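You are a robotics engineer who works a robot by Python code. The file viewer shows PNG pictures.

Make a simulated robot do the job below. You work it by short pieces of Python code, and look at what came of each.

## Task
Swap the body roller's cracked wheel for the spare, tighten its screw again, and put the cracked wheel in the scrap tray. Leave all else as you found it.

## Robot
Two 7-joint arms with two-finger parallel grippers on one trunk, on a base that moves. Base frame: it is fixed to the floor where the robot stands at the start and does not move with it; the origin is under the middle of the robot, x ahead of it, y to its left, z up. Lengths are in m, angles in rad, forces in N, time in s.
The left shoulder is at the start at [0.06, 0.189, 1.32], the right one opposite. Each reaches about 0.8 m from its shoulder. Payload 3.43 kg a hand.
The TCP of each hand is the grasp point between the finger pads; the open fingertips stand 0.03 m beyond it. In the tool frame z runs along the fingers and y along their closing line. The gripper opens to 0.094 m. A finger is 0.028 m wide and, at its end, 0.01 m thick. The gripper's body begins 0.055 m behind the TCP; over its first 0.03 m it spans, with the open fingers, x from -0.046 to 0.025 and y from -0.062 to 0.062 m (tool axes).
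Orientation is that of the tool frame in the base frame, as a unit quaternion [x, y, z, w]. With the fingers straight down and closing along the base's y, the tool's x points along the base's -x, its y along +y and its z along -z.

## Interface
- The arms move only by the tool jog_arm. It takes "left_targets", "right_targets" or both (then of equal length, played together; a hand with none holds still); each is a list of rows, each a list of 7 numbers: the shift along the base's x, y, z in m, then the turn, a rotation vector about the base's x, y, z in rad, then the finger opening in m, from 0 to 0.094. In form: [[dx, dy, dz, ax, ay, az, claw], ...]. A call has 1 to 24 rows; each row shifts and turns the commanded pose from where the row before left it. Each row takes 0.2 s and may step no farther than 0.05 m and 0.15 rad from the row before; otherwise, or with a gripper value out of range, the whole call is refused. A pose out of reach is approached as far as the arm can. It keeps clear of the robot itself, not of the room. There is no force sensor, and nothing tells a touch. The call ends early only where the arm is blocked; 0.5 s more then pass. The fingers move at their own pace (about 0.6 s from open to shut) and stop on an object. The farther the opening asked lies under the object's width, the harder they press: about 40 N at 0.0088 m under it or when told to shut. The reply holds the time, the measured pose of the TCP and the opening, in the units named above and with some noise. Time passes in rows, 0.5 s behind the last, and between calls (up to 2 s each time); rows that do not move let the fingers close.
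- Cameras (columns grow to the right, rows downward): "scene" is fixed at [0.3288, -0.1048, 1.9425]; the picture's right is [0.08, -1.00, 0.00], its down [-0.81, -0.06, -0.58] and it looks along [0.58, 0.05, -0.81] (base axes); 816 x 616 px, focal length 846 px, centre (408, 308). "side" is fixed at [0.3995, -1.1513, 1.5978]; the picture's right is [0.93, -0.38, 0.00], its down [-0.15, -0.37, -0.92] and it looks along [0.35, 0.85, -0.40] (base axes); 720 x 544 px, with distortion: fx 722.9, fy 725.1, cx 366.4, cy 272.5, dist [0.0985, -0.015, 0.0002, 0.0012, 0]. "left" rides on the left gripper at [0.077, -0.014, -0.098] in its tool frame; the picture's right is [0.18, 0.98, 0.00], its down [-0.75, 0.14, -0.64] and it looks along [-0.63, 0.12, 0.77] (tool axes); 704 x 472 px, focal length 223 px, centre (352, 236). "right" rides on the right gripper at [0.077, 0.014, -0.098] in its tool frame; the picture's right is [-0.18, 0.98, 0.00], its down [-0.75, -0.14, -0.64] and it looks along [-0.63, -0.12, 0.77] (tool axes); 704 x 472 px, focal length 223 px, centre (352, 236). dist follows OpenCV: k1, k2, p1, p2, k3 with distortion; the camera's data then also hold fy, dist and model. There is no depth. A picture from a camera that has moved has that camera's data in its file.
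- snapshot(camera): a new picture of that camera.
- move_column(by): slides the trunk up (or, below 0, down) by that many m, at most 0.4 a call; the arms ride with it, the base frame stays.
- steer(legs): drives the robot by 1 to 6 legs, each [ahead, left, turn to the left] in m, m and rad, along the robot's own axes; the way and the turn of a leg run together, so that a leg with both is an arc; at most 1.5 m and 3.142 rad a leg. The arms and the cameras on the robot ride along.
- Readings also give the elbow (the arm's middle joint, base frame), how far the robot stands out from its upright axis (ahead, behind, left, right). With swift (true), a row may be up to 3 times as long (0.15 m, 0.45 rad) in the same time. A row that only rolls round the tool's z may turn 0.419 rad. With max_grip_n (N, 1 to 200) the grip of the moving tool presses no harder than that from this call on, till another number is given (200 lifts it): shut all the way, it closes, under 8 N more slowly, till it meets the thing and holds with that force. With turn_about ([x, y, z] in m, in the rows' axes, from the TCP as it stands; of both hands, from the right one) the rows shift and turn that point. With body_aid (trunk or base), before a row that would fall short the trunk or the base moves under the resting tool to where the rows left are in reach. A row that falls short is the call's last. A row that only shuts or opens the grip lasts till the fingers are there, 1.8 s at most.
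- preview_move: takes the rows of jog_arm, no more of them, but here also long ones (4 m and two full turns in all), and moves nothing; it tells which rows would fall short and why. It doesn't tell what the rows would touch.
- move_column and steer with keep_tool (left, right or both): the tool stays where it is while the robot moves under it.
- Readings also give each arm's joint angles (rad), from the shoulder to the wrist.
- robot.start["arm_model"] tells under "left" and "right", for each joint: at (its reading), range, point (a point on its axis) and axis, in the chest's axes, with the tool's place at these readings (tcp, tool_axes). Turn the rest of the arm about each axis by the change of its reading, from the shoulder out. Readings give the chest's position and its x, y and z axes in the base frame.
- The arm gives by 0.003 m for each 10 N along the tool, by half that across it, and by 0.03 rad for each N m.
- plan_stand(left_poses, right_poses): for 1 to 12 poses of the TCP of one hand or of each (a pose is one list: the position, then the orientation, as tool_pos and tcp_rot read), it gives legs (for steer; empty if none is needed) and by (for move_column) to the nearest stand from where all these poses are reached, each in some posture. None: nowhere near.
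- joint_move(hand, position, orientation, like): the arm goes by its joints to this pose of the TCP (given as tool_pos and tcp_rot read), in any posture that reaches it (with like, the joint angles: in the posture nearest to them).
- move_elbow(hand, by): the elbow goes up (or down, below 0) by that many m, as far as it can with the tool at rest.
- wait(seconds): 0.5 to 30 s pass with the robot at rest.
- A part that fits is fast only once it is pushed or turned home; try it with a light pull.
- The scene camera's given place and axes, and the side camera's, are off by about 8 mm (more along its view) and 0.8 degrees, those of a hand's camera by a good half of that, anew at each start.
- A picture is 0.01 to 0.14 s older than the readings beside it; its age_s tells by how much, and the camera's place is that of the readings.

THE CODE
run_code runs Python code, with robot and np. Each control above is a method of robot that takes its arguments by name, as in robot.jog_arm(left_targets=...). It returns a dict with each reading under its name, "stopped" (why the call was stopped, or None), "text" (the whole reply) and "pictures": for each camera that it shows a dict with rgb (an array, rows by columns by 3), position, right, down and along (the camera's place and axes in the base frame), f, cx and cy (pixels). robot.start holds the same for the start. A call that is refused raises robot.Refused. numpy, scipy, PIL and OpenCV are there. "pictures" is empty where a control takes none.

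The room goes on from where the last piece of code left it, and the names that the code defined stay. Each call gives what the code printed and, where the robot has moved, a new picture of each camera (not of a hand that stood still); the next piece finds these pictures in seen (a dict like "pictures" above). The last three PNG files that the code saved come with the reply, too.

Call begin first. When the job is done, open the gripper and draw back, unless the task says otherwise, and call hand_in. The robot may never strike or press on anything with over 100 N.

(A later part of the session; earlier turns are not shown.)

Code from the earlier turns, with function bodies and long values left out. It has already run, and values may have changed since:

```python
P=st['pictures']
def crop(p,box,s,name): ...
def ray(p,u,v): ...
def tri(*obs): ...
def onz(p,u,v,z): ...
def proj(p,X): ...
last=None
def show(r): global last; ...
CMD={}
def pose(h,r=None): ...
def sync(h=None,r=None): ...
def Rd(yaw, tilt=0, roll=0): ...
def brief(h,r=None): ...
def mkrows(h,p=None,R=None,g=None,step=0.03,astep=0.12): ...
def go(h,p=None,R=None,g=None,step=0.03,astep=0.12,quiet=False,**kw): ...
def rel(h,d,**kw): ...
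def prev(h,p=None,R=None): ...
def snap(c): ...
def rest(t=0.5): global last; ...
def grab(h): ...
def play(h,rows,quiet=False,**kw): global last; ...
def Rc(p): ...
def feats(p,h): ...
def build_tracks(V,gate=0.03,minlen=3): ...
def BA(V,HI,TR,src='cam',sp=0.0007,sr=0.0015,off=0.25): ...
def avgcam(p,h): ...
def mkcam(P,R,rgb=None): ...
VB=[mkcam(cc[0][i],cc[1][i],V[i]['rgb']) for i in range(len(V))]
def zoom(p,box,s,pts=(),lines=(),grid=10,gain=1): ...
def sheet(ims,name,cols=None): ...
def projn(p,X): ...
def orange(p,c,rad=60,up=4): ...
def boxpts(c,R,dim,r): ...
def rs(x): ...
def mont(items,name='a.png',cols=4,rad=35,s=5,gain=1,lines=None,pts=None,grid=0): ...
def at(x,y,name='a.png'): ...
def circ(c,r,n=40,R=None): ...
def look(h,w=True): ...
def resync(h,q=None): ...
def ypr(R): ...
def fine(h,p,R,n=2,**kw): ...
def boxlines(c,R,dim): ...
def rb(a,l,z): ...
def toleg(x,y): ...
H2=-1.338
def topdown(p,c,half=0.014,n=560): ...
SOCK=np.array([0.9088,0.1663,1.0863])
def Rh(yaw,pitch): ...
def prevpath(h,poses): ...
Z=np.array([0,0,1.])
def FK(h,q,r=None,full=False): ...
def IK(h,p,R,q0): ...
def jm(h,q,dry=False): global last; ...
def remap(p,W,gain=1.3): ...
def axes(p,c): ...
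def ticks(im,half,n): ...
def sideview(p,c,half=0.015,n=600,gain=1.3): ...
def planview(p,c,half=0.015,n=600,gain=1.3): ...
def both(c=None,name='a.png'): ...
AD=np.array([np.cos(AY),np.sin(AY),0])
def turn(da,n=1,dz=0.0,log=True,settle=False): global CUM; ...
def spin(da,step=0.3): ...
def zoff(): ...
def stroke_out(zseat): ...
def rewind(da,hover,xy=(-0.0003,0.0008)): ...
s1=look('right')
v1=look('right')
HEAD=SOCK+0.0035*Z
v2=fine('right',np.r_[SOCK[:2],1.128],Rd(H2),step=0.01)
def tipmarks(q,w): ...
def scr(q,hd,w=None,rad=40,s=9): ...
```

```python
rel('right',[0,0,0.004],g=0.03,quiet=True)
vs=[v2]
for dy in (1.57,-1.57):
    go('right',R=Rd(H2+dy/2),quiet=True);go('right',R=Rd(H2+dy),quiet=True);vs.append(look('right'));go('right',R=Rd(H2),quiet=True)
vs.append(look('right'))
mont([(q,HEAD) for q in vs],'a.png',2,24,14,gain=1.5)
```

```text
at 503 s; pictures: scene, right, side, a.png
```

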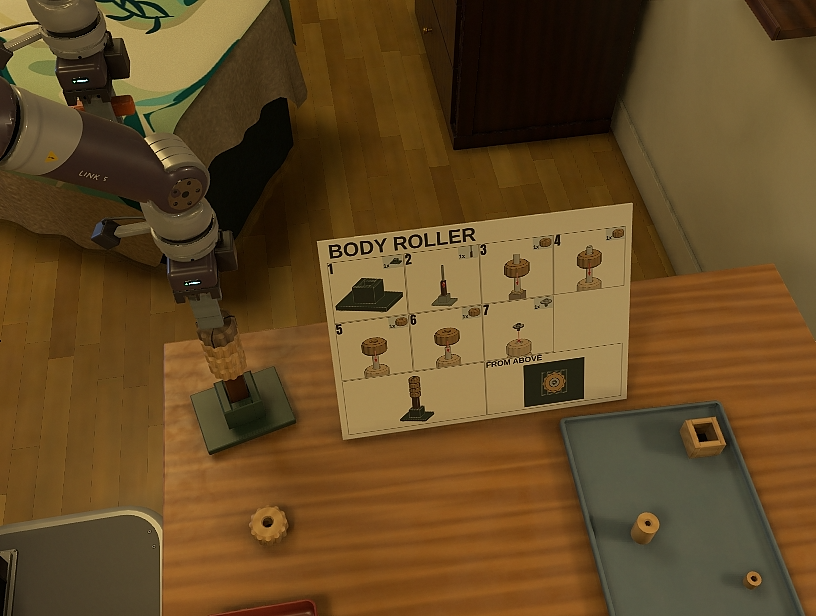

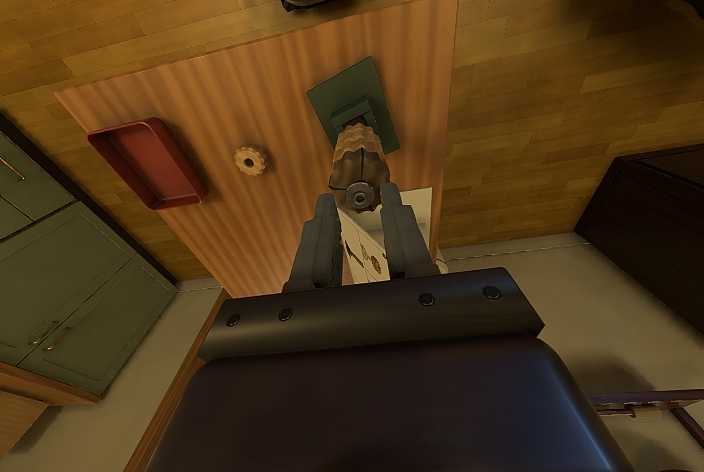

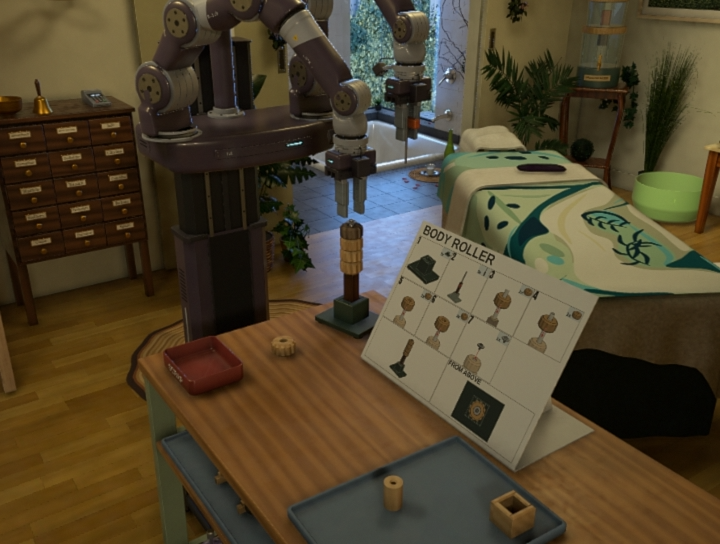

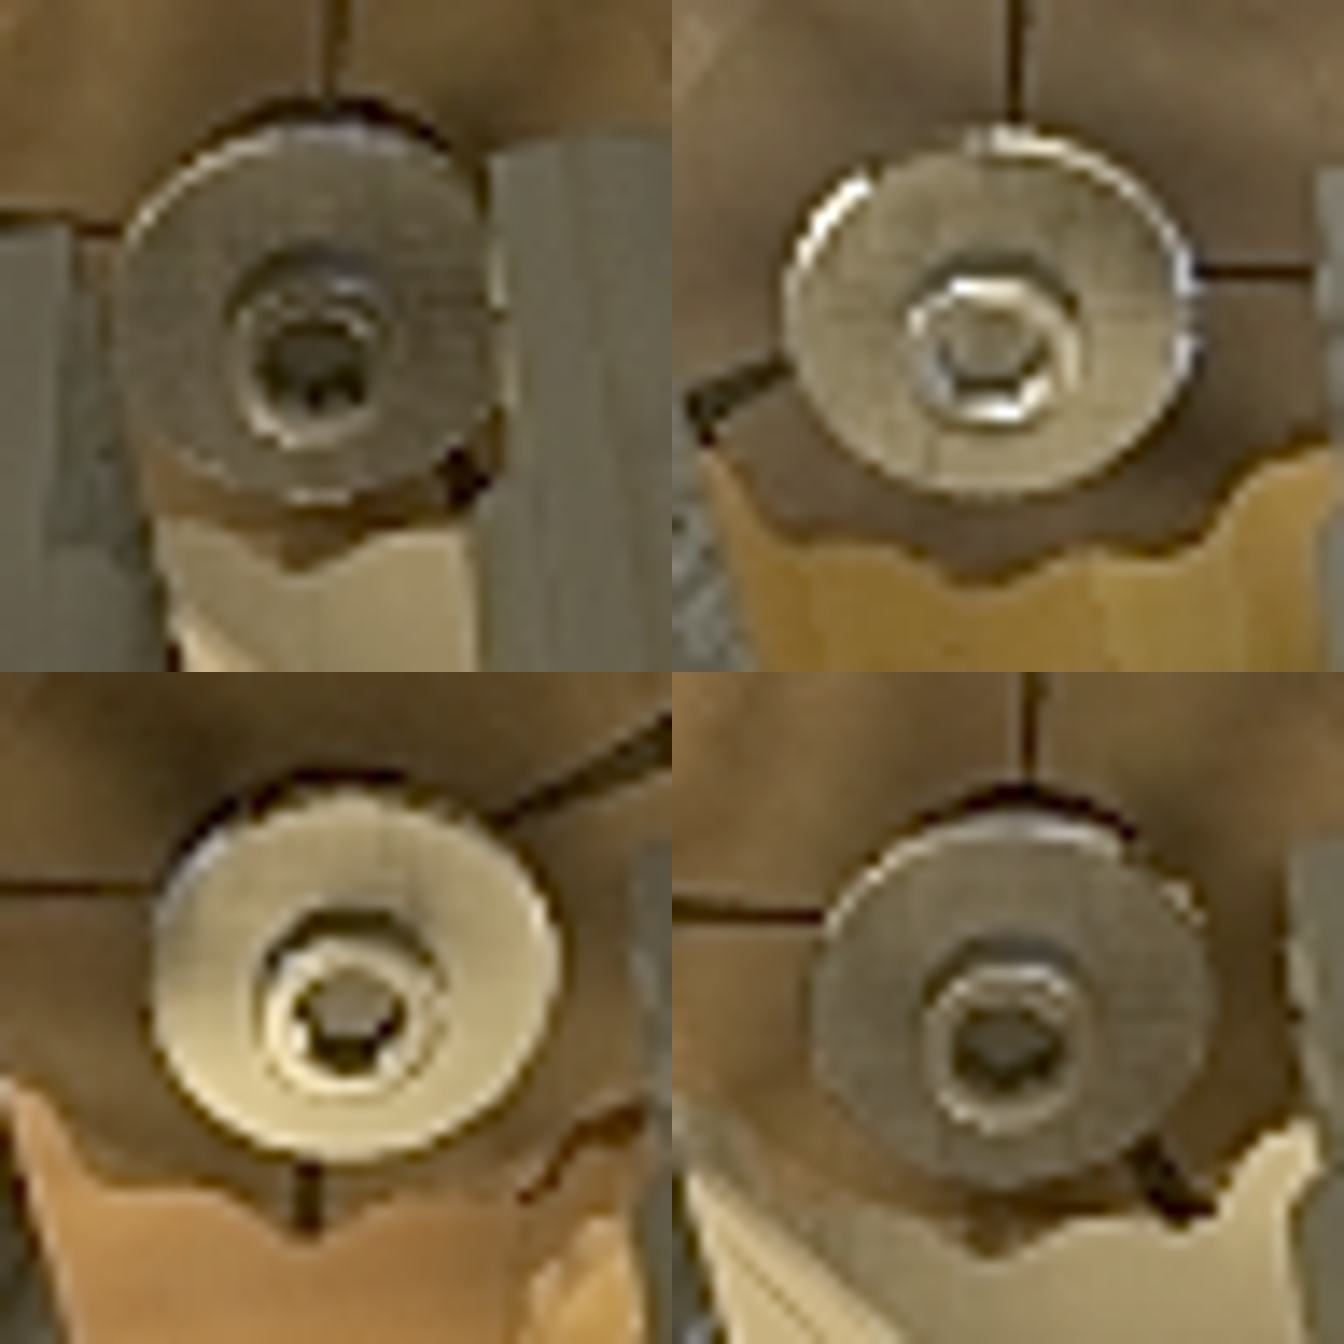

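```python
HEAD,e=tri(*[at(x,y) for x,y in [(312,362),(992,350),(350,1017),(1005,1046)]]);print(HEAD,e)
def intool(q,X): return np.round(q['tR'].inv().apply(np.array(X)-q['tp'])*1e3,1)
go('right',g=0.018,quiet=True)
q=fine('right',HEAD+0.034*Z,Rd(H2),step=0.004)
ims=[scr(q,HEAD,0.018,30,8)]
for d in (0.005,0.002):
    rel('right',[0,0,-d],step=0.002,quiet=True);q=look('right');print(intool(q,HEAD),(q['tp']-CMD['right'][0])*1e3);ims.append(scr(q,HEAD,0.018,30,8))
sheet(ims,'a.png')
```

```text
[0.9085 0.1654 1.0914] [0.0009, 0.0002, 0.0003, 0.0005]
right at [0.9072 0.1659 1.1258] err [-1.2  0.5  0.5] yaw,lean [-1.3442  0.0017 -0.0077]
[ 0.2 -0.1 28.8] [ 0.0924  0.0368 -0.2468]
[-0.5  0.3 25.8] [-0.3731  0.5778 -1.1918]
at 510 s; pictures: scene, right, side, a.png
```

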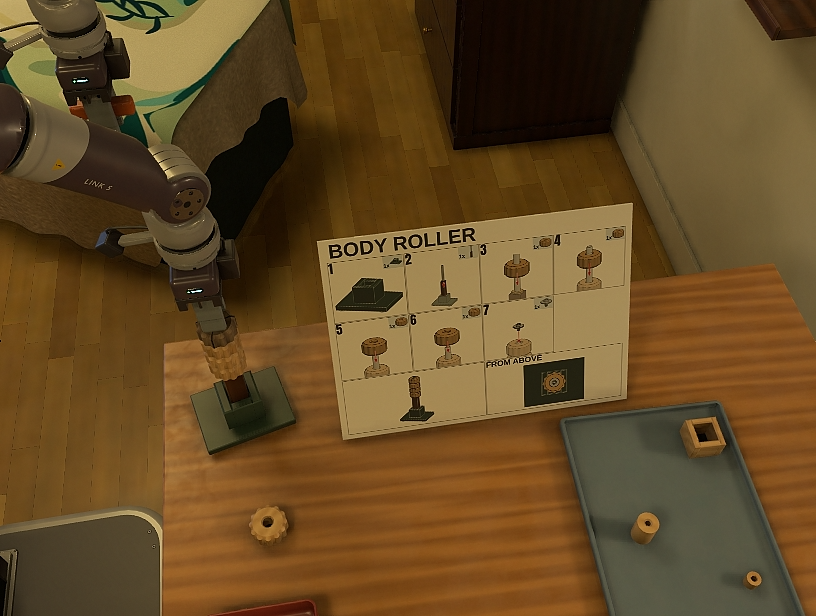

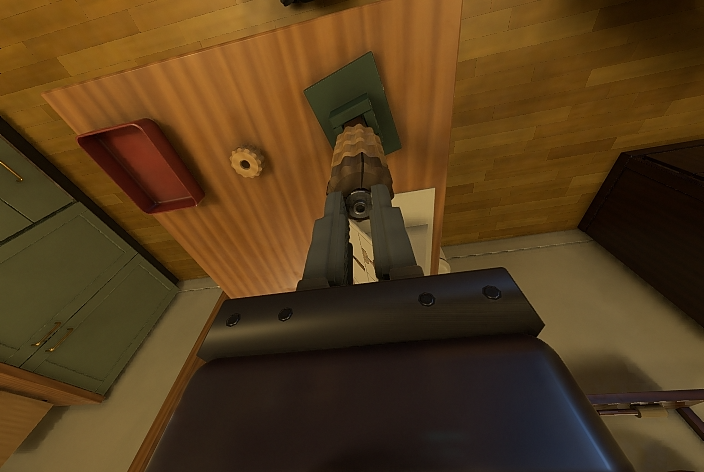

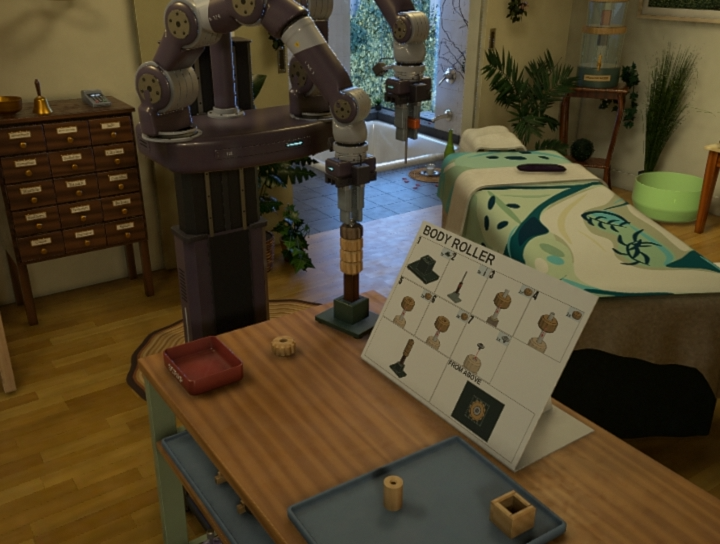

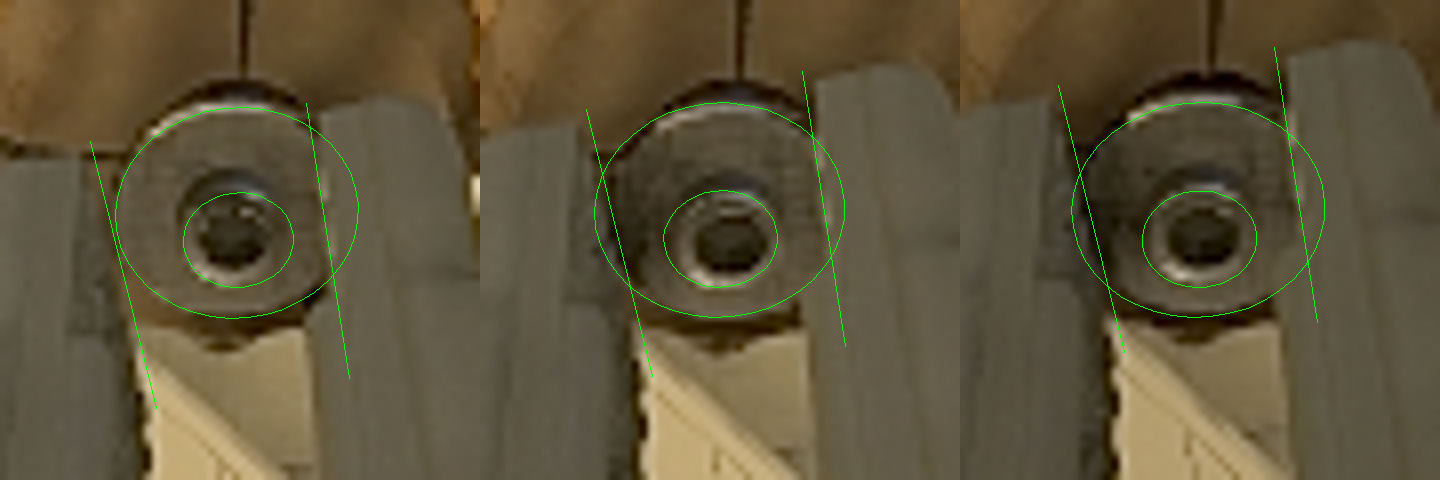

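```python
go('right',g=0.0,max_grip_n=7);go('right',g=0.0,max_grip_n=15)
G0=look('right');ims=[zoom(G0,(320,140,400,240),5,grid=0,gain=1.5)]
for d in (0.0025,0.0025):
    rel('right',[0,0,d],step=0.0015);q=look('right');ims.append(zoom(q,(320,140,400,240),5,grid=0,gain=1.5))
sheet(ims,'a.png')
sd=snap('side');ql=look('left');sheet([zoom(sd,(325,195,375,260),10,grid=0,gain=1.5),zoom(ql,np.r_[proj(ql,HEAD)-32,proj(ql,HEAD)+32],10,grid=0,gain=1.5)],'b.png')
```

```text
right t 510.5 p [0.9081 0.1667 1.1179] err mm [-0.4  1.3 -0.5] rot err [-0.007  0.001 -0.007] w 0.0093 j [-0.489, 0.597, 0.456, 1.368, -0.007, 0.716, 0.504] 
right t 511.2 p [0.9083 0.1666 1.1182] err mm [-0.2  1.2 -0.2] rot err [-0.006  0.002 -0.007] w 0.008 j [-0.489, 0.597, 0.456, 1.367, -0.007, 0.719, 0.504] 
right t 512.3 p [0.9099 0.1663 1.1201] err mm [ 1.4  0.9 -0.8] rot err [-0.006  0.002 -0.007] w 0.008 j [-0.489, 0.593, 0.454, 1.368, -0.007, 0.723, 0.504] 
right t 513.4 p [0.9091 0.1658 1.1215] err mm [ 0.6  0.4 -1.9] rot err [-0.006  0.002 -0.007] w 0.008 j [-0.489, 0.59, 0.452, 1.37, -0.007, 0.726, 0.504]
at 514 s; pictures: scene, right, side, a.png, b.png
```

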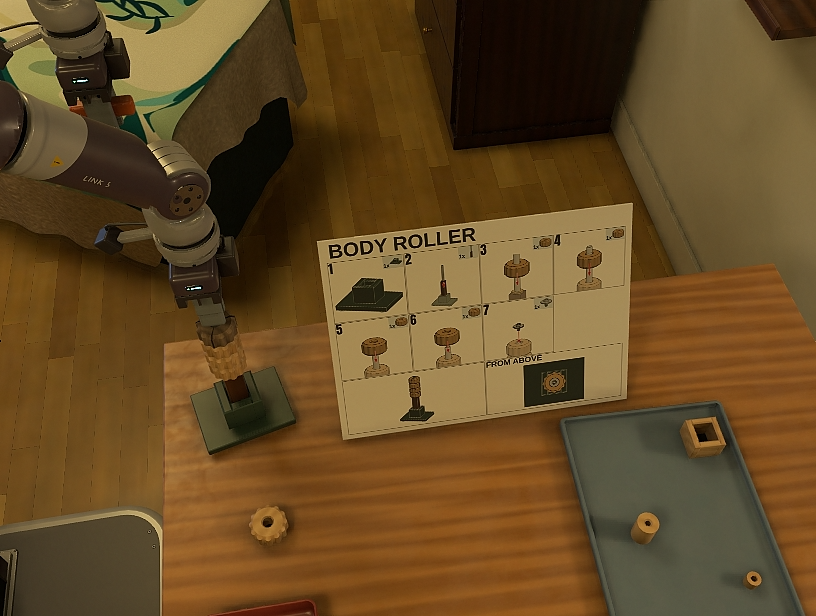

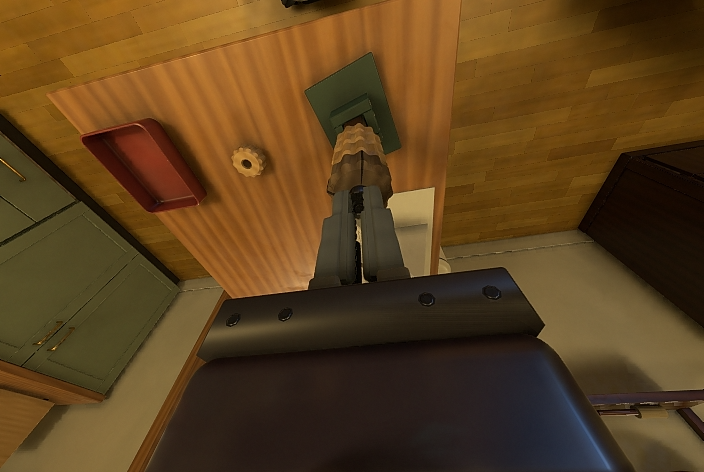

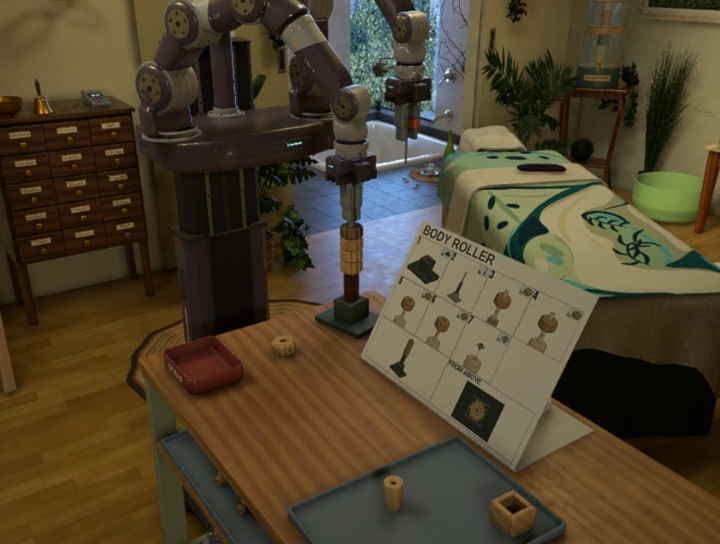

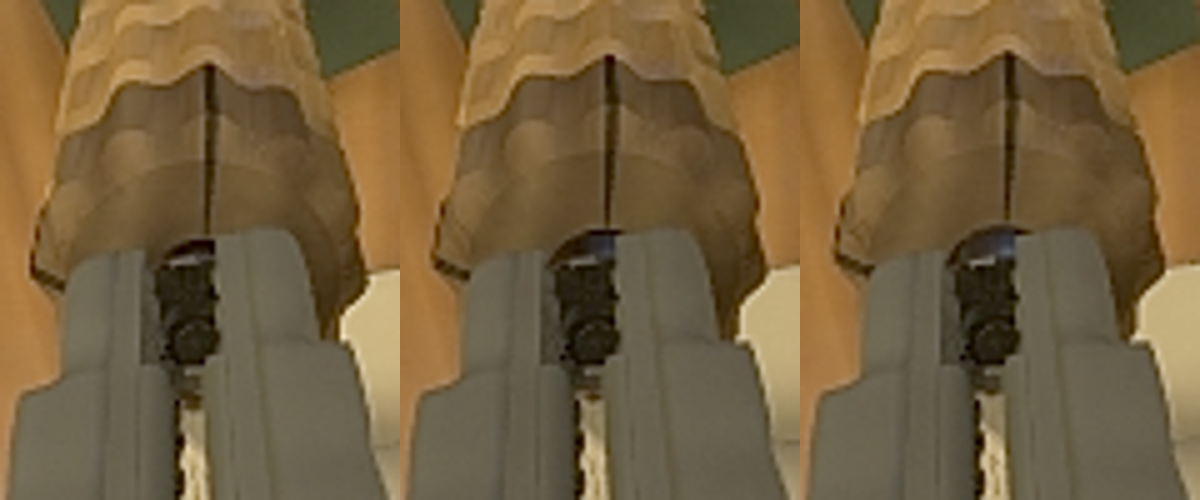

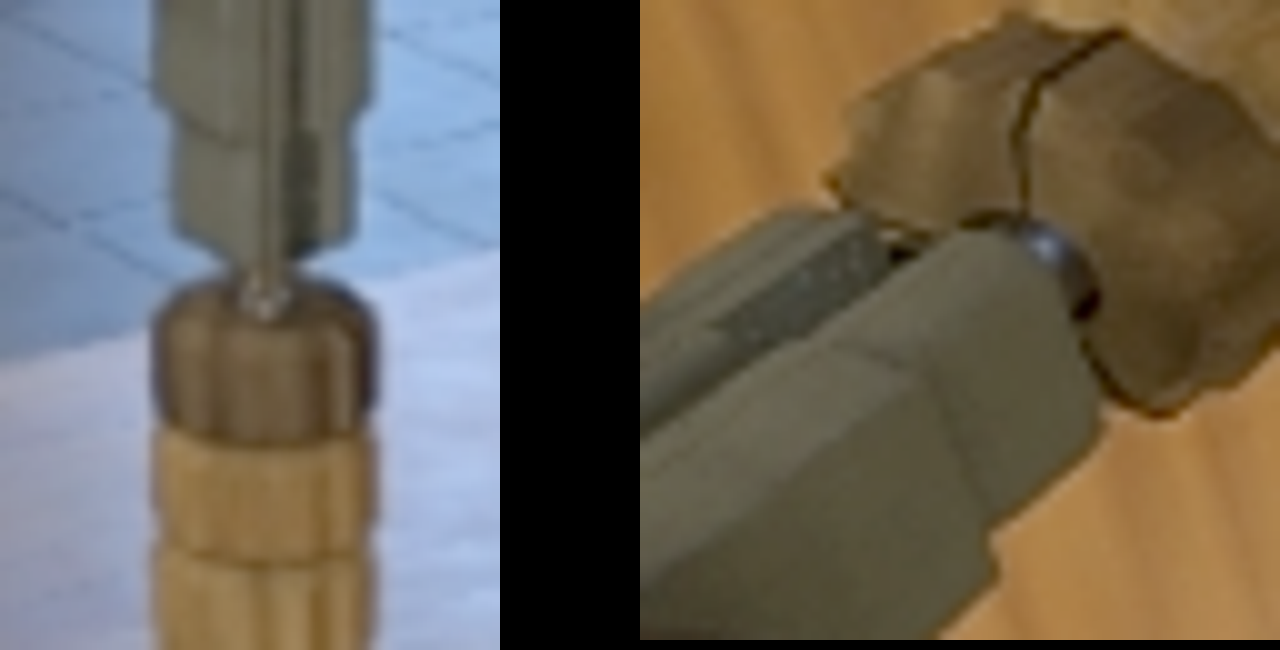

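```python
rel('right',[0,0,-0.005],step=0.0015);q=look('right');ims=[zoom(q,(320,140,400,240),5,grid=0,gain=1.5)];print(intool(q,HEAD))
go('right',g=0.018);q=look('right');ims.append(zoom(q,(320,140,400,240),5,grid=0,gain=1.5))
rel('right',[0,0,0.012],step=0.004);go('right',g=0.07);rest(1.0);q=look('right');ims.append(zoom(q,(320,140,400,240),5,grid=0,gain=1.5))
sheet(ims,'a.png')
WT=np.r_[HEAD[:2],HEAD[2]-0.0122]
mont([(q,WT)],'b.png',1,60,7,gain=1.4,lines=[circ(WT,.02),circ(HEAD,.0049),circ(WT-.026*Z,.0245)])
```

```text
right t 515.4 p [0.9095 0.1672 1.1178] err mm [ 1.   1.8 -0.6] rot err [-0.006  0.002 -0.007] w 0.008 j [-0.489, 0.599, 0.456, 1.367, -0.007, 0.719, 0.504] 
[-1.  -0.1 26.3]
right t 516.5 p [0.9078 0.1659 1.1173] err mm [-0.7  0.5 -1.1] rot err [-0.006  0.002 -0.007] w 0.0179 j [-0.489, 0.597, 0.456, 1.368, -0.007, 0.719, 0.503] 
right t 518.0 p [0.9085 0.1659 1.1295] err mm [ 0.   0.5 -0.9] rot err [-0.006  0.002 -0.007] w 0.0179 j [-0.489, 0.576, 0.443, 1.372, -0.007, 0.745, 0.504] 
right t 518.8 p [0.9086 0.1658 1.1296] err mm [ 0.1  0.4 -0.8] rot err [-0.003  0.005 -0.005] w 0.0698 j [-0.489, 0.578, 0.443, 1.37, -0.007, 0.749, 0.504]
at 520 s; pictures: scene, right, side, a.png, b.png
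```

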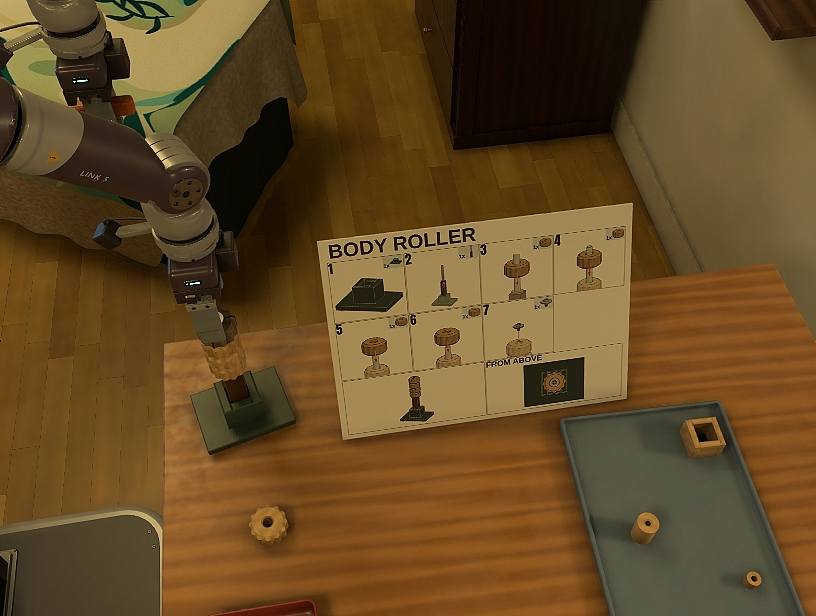

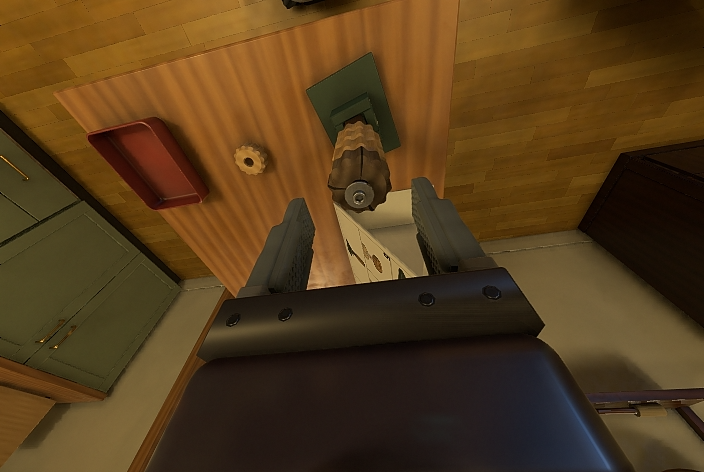

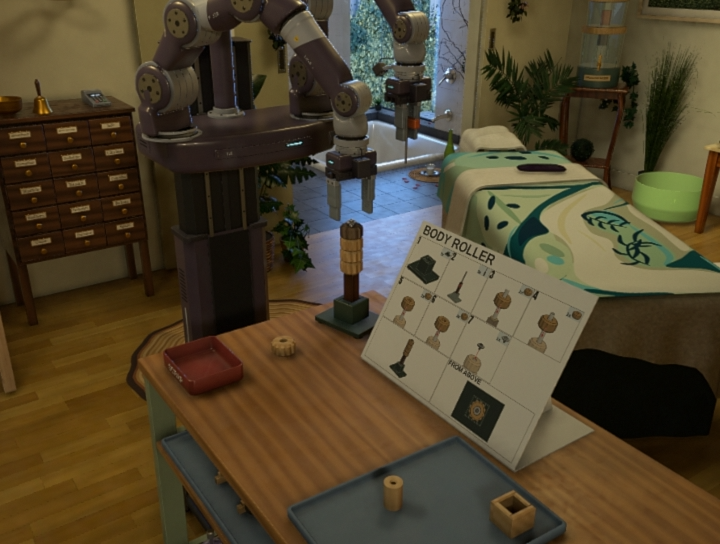

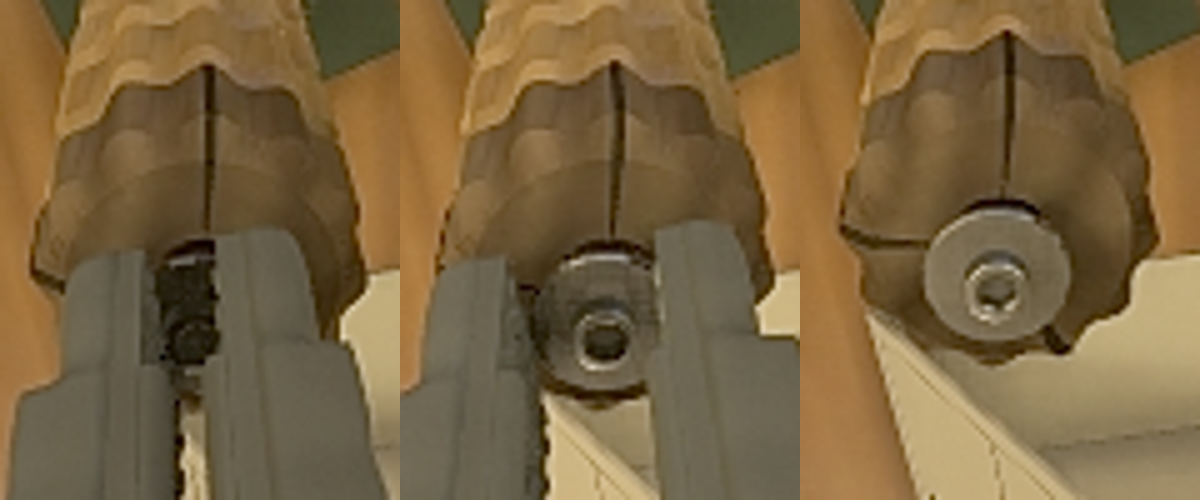

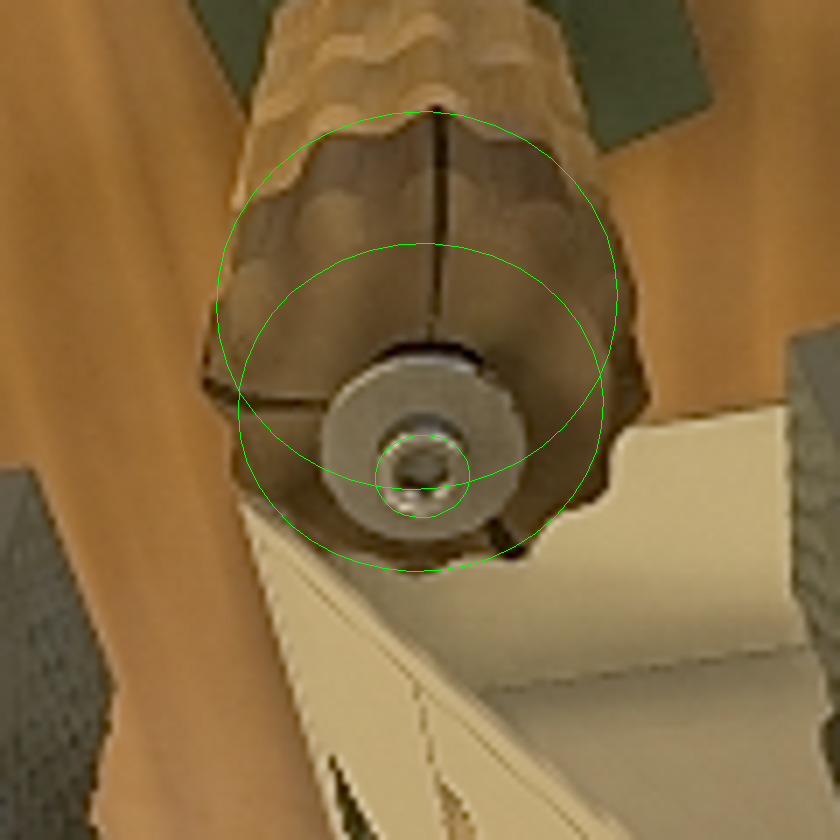

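```python
WT=np.array([0.9086,0.1657,1.079])
q=fine('right',WT+0.0113*Z,Rd(H2),step=0.008)
go('right',g=0.056)
go('right',g=0.0,max_grip_n=7);go('right',g=0.0,max_grip_n=15)
W0=look('right');ims=[zoom(W0,(300,140,420,260),4,grid=0,gain=1.5)];sds=[]
for d in (0.006,0.008):
    rel('right',[0,0,d],step=0.002);q=look('right');ims.append(zoom(q,(300,140,420,260),4,grid=0,gain=1.5))
sheet(ims,'a.png')
sd=snap('side');ql=look('left');sheet([zoom(sd,(315,200,385,300),7,grid=0,gain=1.5),zoom(P['side'],(315,200,385,300),7,grid=0,gain=1.5),zoom(ql,np.r_[proj(ql,WT)-50,proj(ql,WT)+50],7,grid=0,gain=1.5)],'b.png')
```

```text
right at [0.9098 0.1657 1.0899] err [ 1.2 -0.  -0.4] yaw,lean [-1.3351  0.0031 -0.0011]
right t 525.4 p [0.909  0.1659 1.0905] err mm [0.4 0.2 0.2] rot err [0.003 0.    0.003] w 0.0575 j [-0.489, 0.654, 0.473, 1.342, 0.002, 0.672, 0.489] 
right t 526.6 p [0.9092 0.1659 1.0903] err mm [0.6 0.2 0. ] rot err [-0.002  0.004  0.004] w 0.0477 j [-0.49, 0.653, 0.475, 1.342, -0.005, 0.67, 0.496] 
right t 528.0 p [0.9082 0.1655 1.0895] err mm [-0.4 -0.2 -0.8] rot err [-0.007 -0.002 -0.002] w 0.048 j [-0.49, 0.648, 0.478, 1.349, -0.005, 0.66, 0.499] 
right t 529.6 p [0.9098 0.1655 1.0963] err mm [ 1.2 -0.2  0. ] rot err [-0.001 -0.002 -0.   ] w 0.048 j [-0.489, 0.639, 0.471, 1.349, 0.002, 0.679, 0.492] 
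right t 531.4 p [0.9088 0.1674 1.1056] err mm [0.2 1.7 1.3] rot err [-0.004 -0.002 -0.002] w 0.048 j [-0.49, 0.62, 0.468, 1.361, -0.003, 0.688, 0.496]
at 532 s; pictures: scene, right, side, a.png
```

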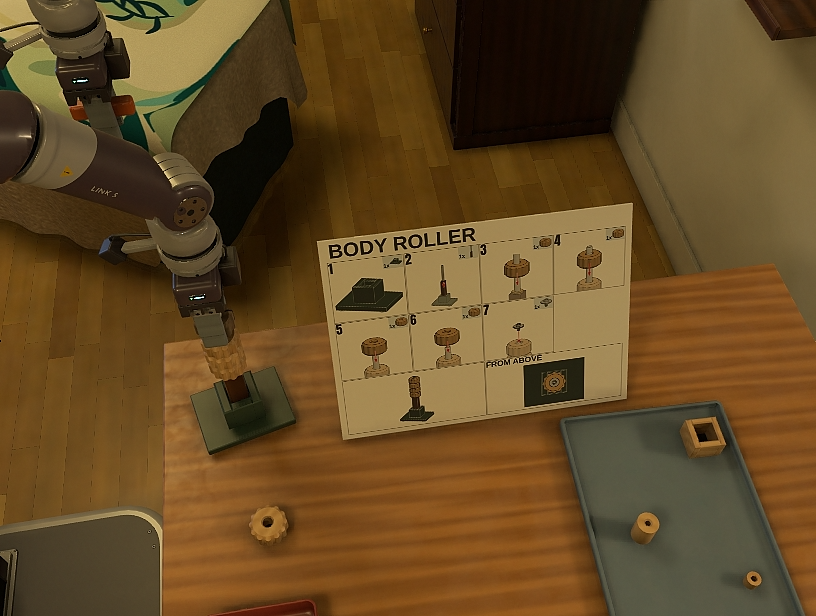

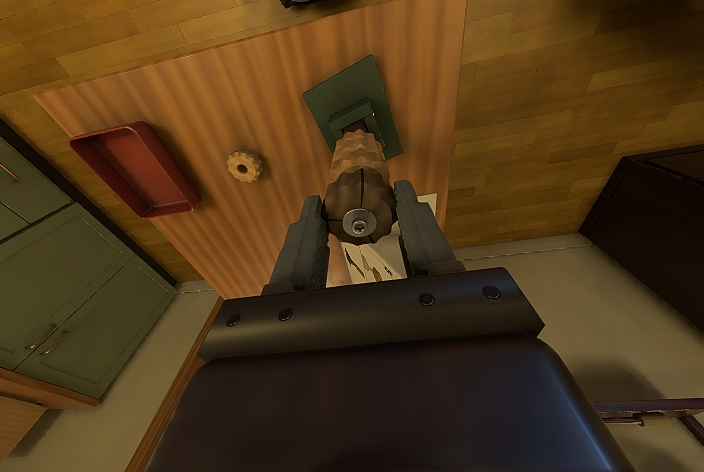

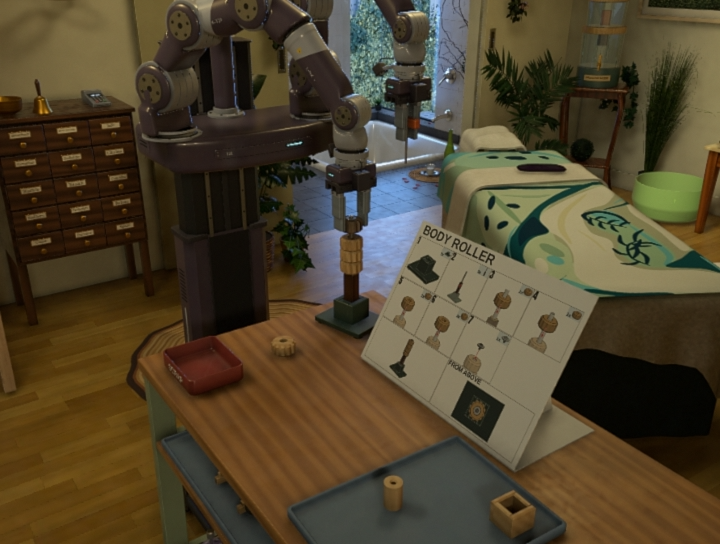

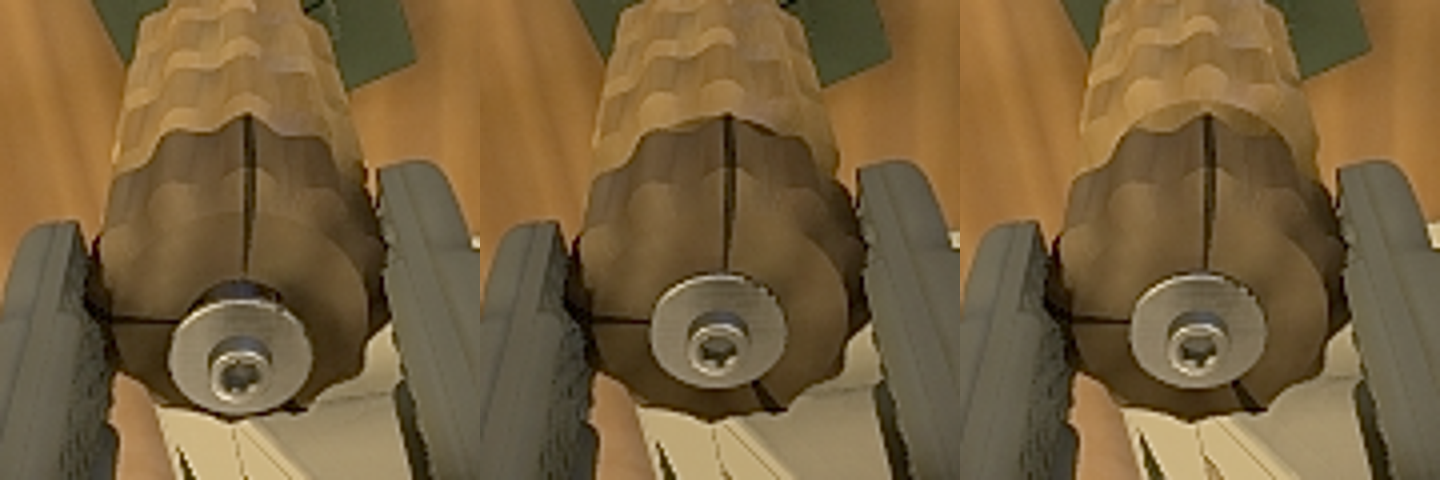

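```python
rel('right',[0,0,0.018],step=0.002);qa=look('right')
rel('right',[0,0,0.022],step=0.005);qb=look('right')
sd=snap('side');sheet([zoom(sd,(315,190,385,330),5,grid=0,gain=1.5),zoom(P['side'],(315,190,385,330),5,grid=0,gain=1.5),zoom(qb,(300,110,420,260),4,grid=0,gain=1.5)],'b.png')
ST=np.array([0.565,0.09,0.86])
mont([(p,ST) for p in (qb,VB[0],VB[1],VB[15])],'a.png',2,85,4,gain=1.4)
```

```text
right t 534.7 p [0.9096 0.1675 1.1231] err mm [1.  1.8 0.8] rot err [-0.003  0.002 -0.   ] w 0.048 j [-0.492, 0.586, 0.452, 1.37, -0.003, 0.73, 0.499] 
right t 536.7 p [0.9097 0.166  1.1449] err mm [1.1 0.3 0.6] rot err [-0.002 -0.003  0.001] w 0.048 j [-0.489, 0.546, 0.433, 1.384, 0.002, 0.773, 0.49]
at 537 s; pictures: scene, right, side, b.png, a.png
```

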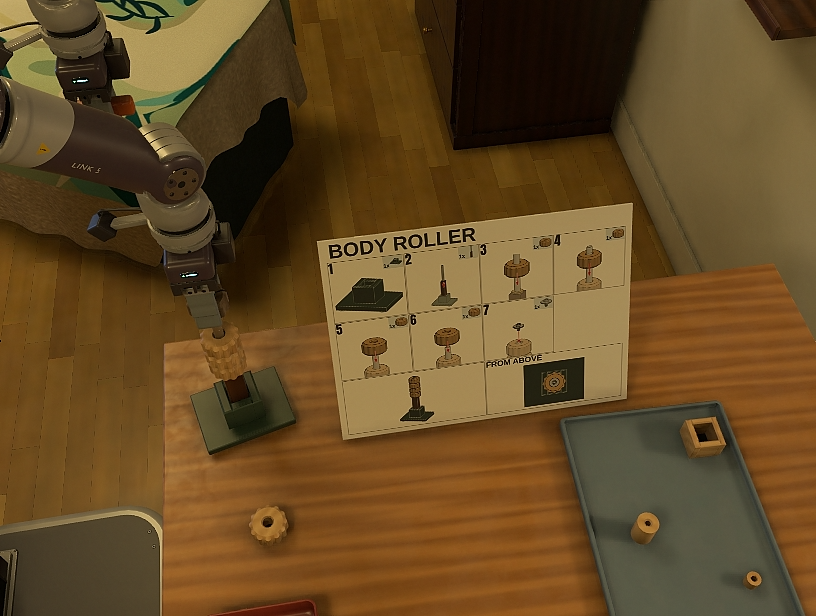

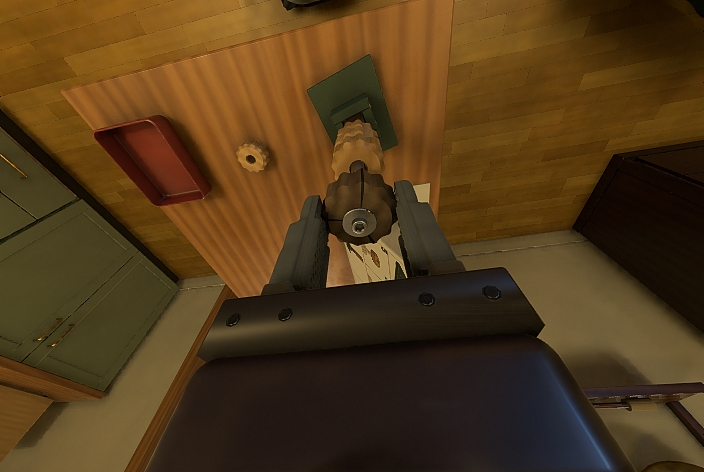

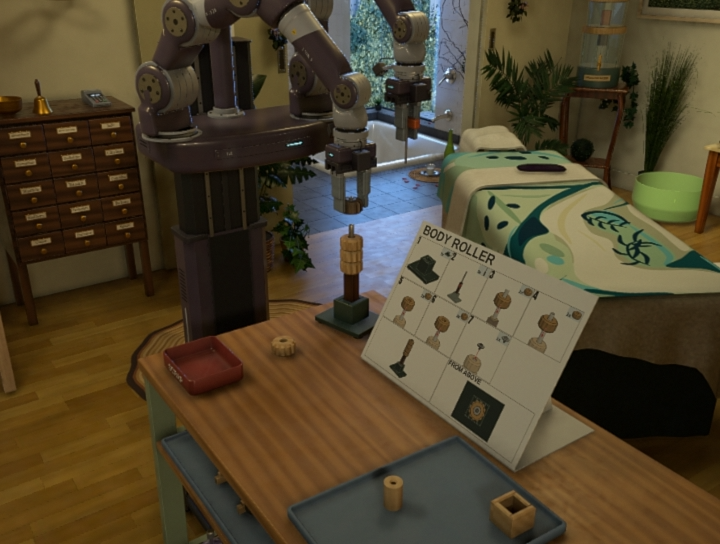

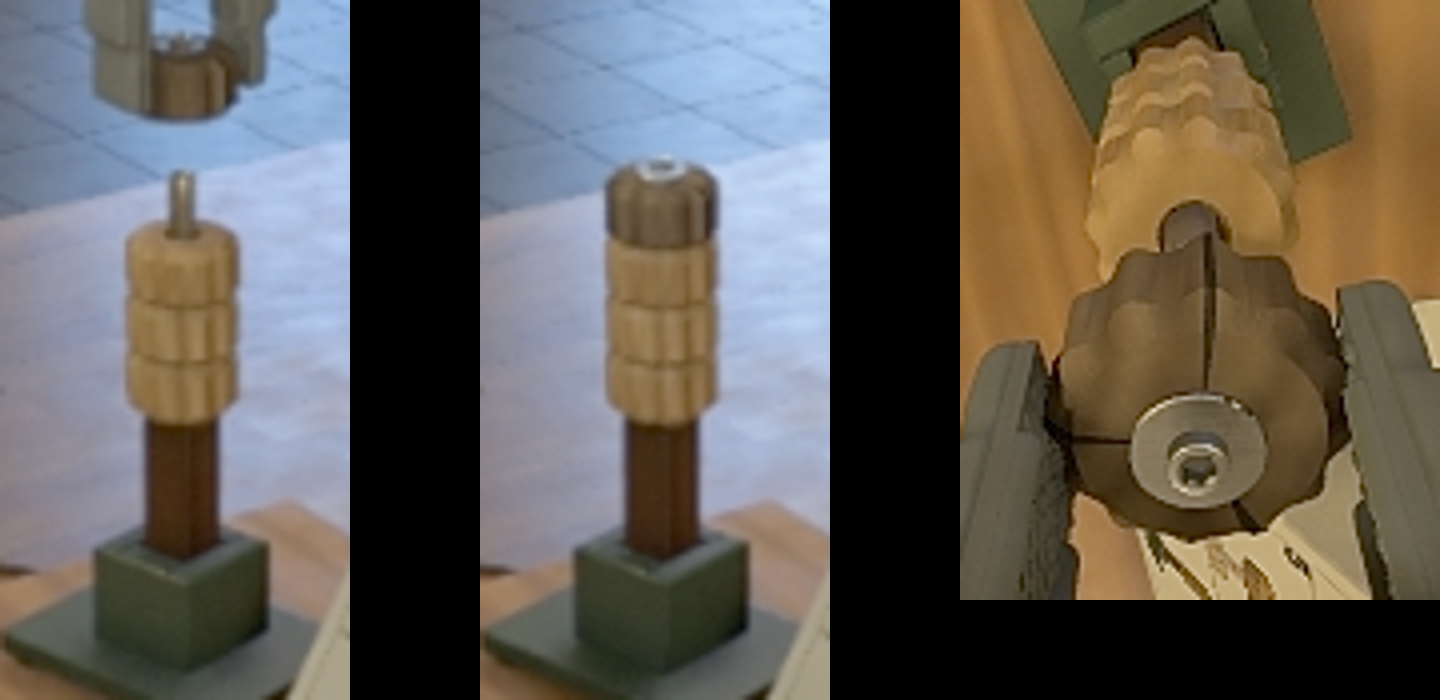

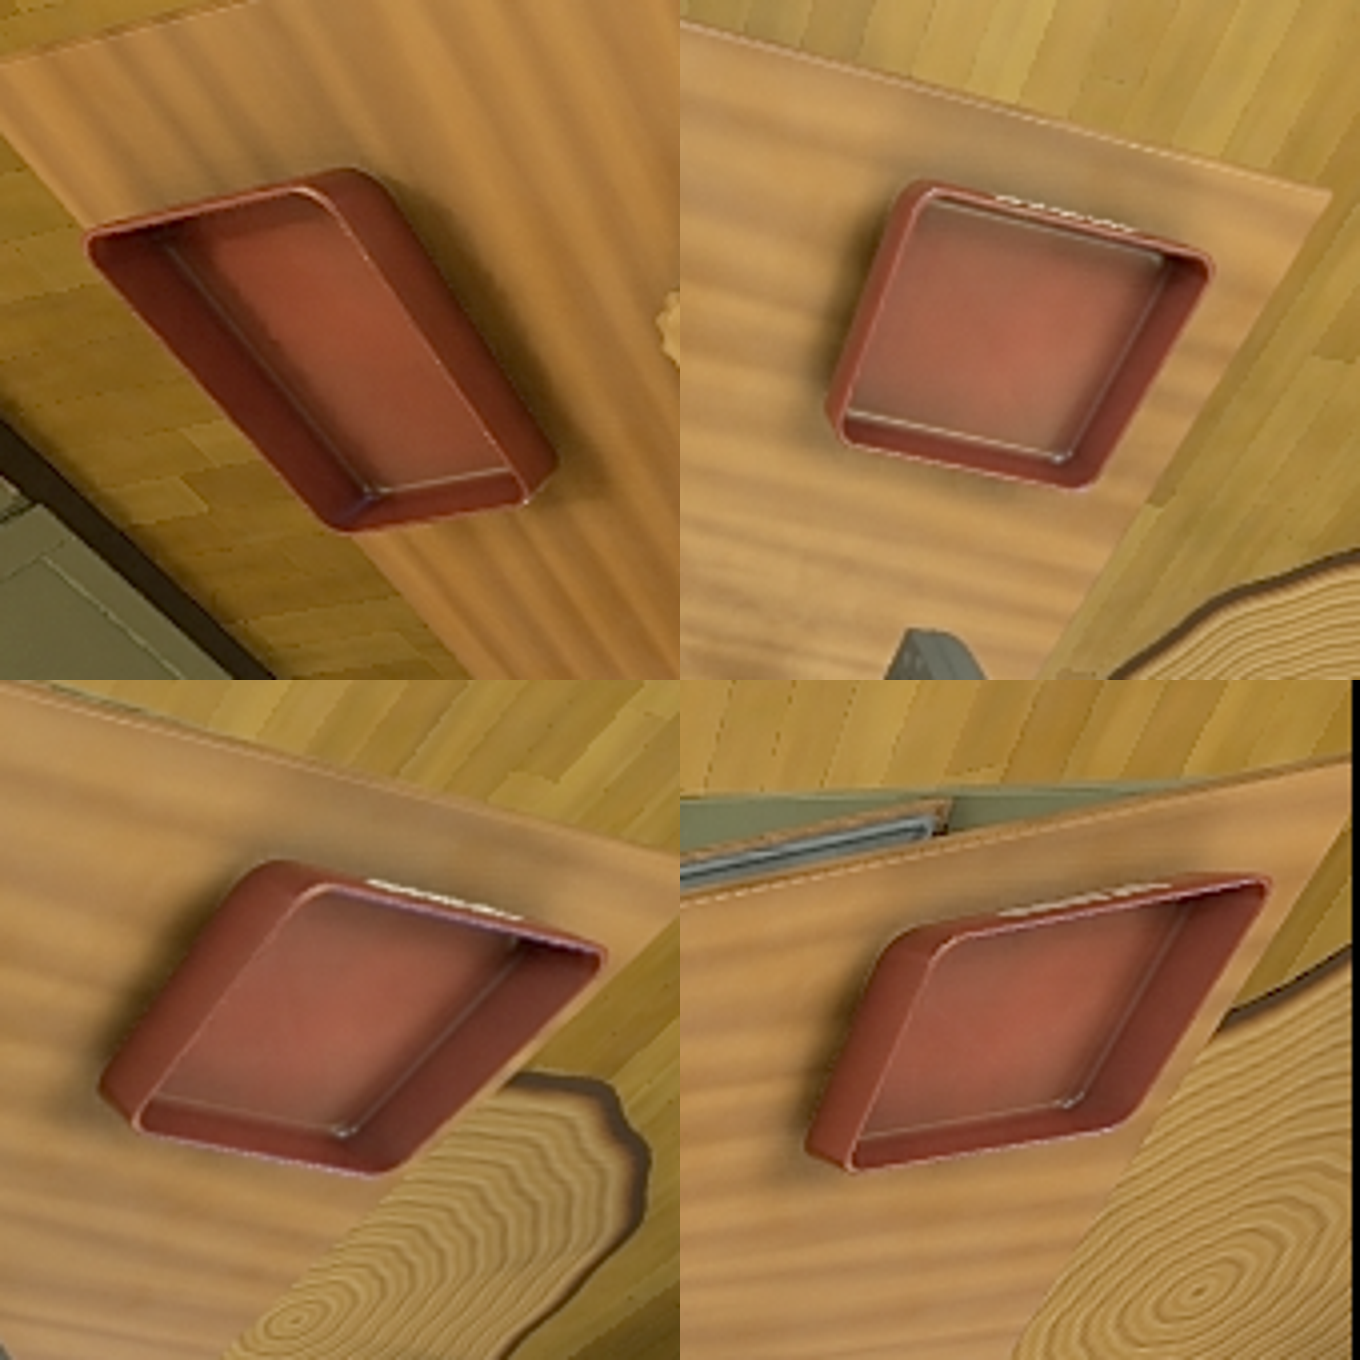

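```python
cs=[tri(*[at(*x) for x in c]) for c in ([(88,240),(1210,263),(603,955),(1268,881)],[(338,530),(922,193),(312,890),(945,945)],[(524,500),(845,441),(138,1127),(850,1168)],[(315,193),(1095,485),(390,1172),(1118,1125)])]
for c in cs: print(c)
TRAY=np.mean([c[0] for c in cs],0);print(TRAY)
print('floor corner',tri(at(1066,458),at(345,1133),at(1070,1103)))
go('right',[0.80,0.13,1.145],step=0.015)
go('right',np.r_[TRAY[:2],1.0],step=0.015)
q=fine('right',np.r_[TRAY[:2],0.93],Rd(H2),step=0.012)
```

```text
(array([0.5057, 0.1339, 0.8818]), [0.0007, 0.0004, 0.0004, 0.0011])
(array([0.5356, 0.0044, 0.8833]), [0.0008, 0.0016, 0.0006, 0.0012])
(array([0.6341, 0.0285, 0.8865]), [0.0009, 0.002, 0.0005, 0.0012])
(array([0.6048, 0.1561, 0.8846]), [0.0011, 0.0033, 0.0004, 0.0025])
[0.57   0.0807 0.8841]
floor corner (array([0.6025, 0.155 , 0.8545]), [0.0006, 0.0001, 0.0006])
right t 539.8 p [0.7984 0.1301 1.1467] err mm [-1.6  0.1  1.7] rot err [-0.002 -0.003  0.001] w 0.048 j [-0.23, 0.44, 0.487, 1.51, 0.002, 0.702, 0.232] 
right t 544.3 p [0.5692 0.0813 0.9999] err mm [-0.8  0.6 -0.1] rot err [-0.004 -0.002  0.003] w 0.048 j [0.333, 0.782, 0.581, 1.332, 0.009, 0.442, -0.34] 
right at [0.5712 0.0801 0.9299] err [ 1.2 -0.6 -0.1] yaw,lean [-1.3364 -0.003  -0.0003]
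at 550 s; pictures: scene, right, side
```

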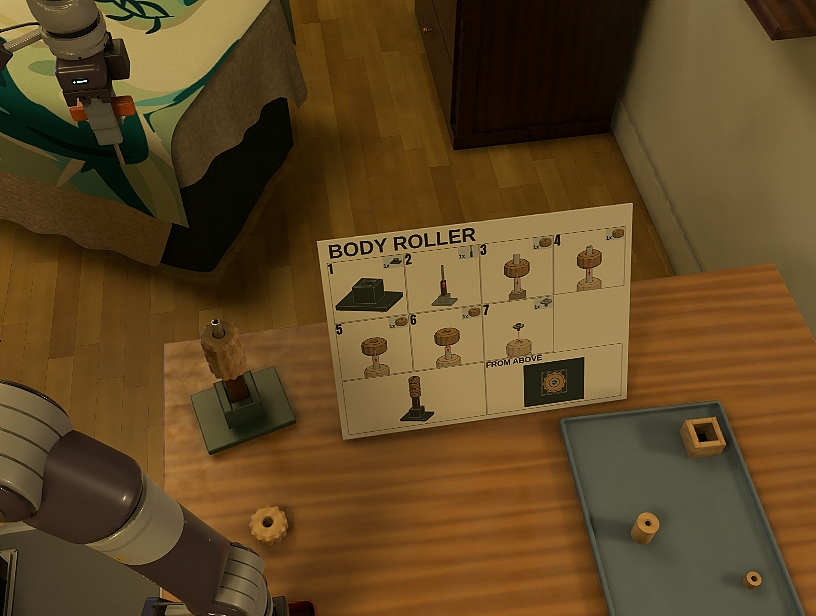

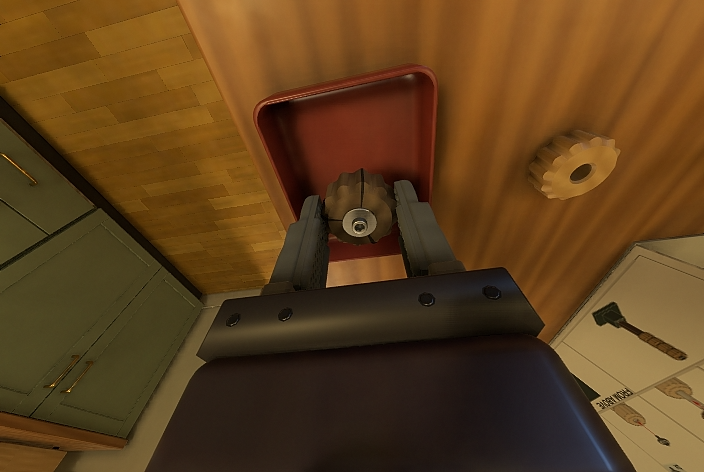

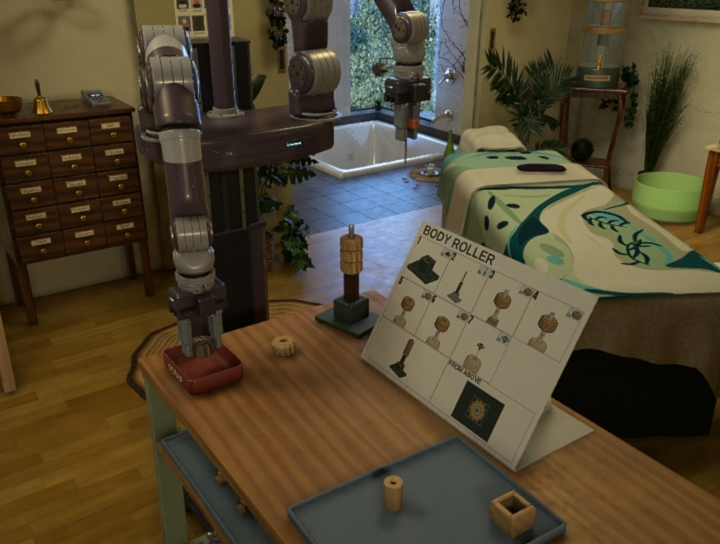

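```python
go('right',np.r_[TRAY[:2],0.898],step=0.008)
ims=[]
for z in (0.894,0.892,0.890,0.888):
    go('right',np.r_[TRAY[:2],z],step=0.002,quiet=True);q=look('right');print(z,q['tp'],FK('right',last['right_joint angles'])[0]);ims.append(zoom(q,(290,130,430,260),3,grid=0,gain=1.6))
sheet(ims,'a.png',2)
```

```text
right t 550.8 p [0.5703 0.0805 0.8984] err mm [ 0.3 -0.2  0.4] rot err [-0.002  0.001  0.001] w 0.048 j [0.328, 1.101, 0.569, 1.114, -0.005, 0.354, -0.321] 
0.894 [0.5708 0.0794 0.8951] [0.5694 0.0804 0.8964]
0.892 [0.5693 0.0798 0.8937] [0.5693 0.0806 0.8943]
0.89 [0.5698 0.0798 0.8918] [0.5696 0.0805 0.8926]
0.888 [0.5702 0.0798 0.8918] [0.5709 0.0812 0.893 ]
at 556 s; pictures: scene, right, side, a.png
```

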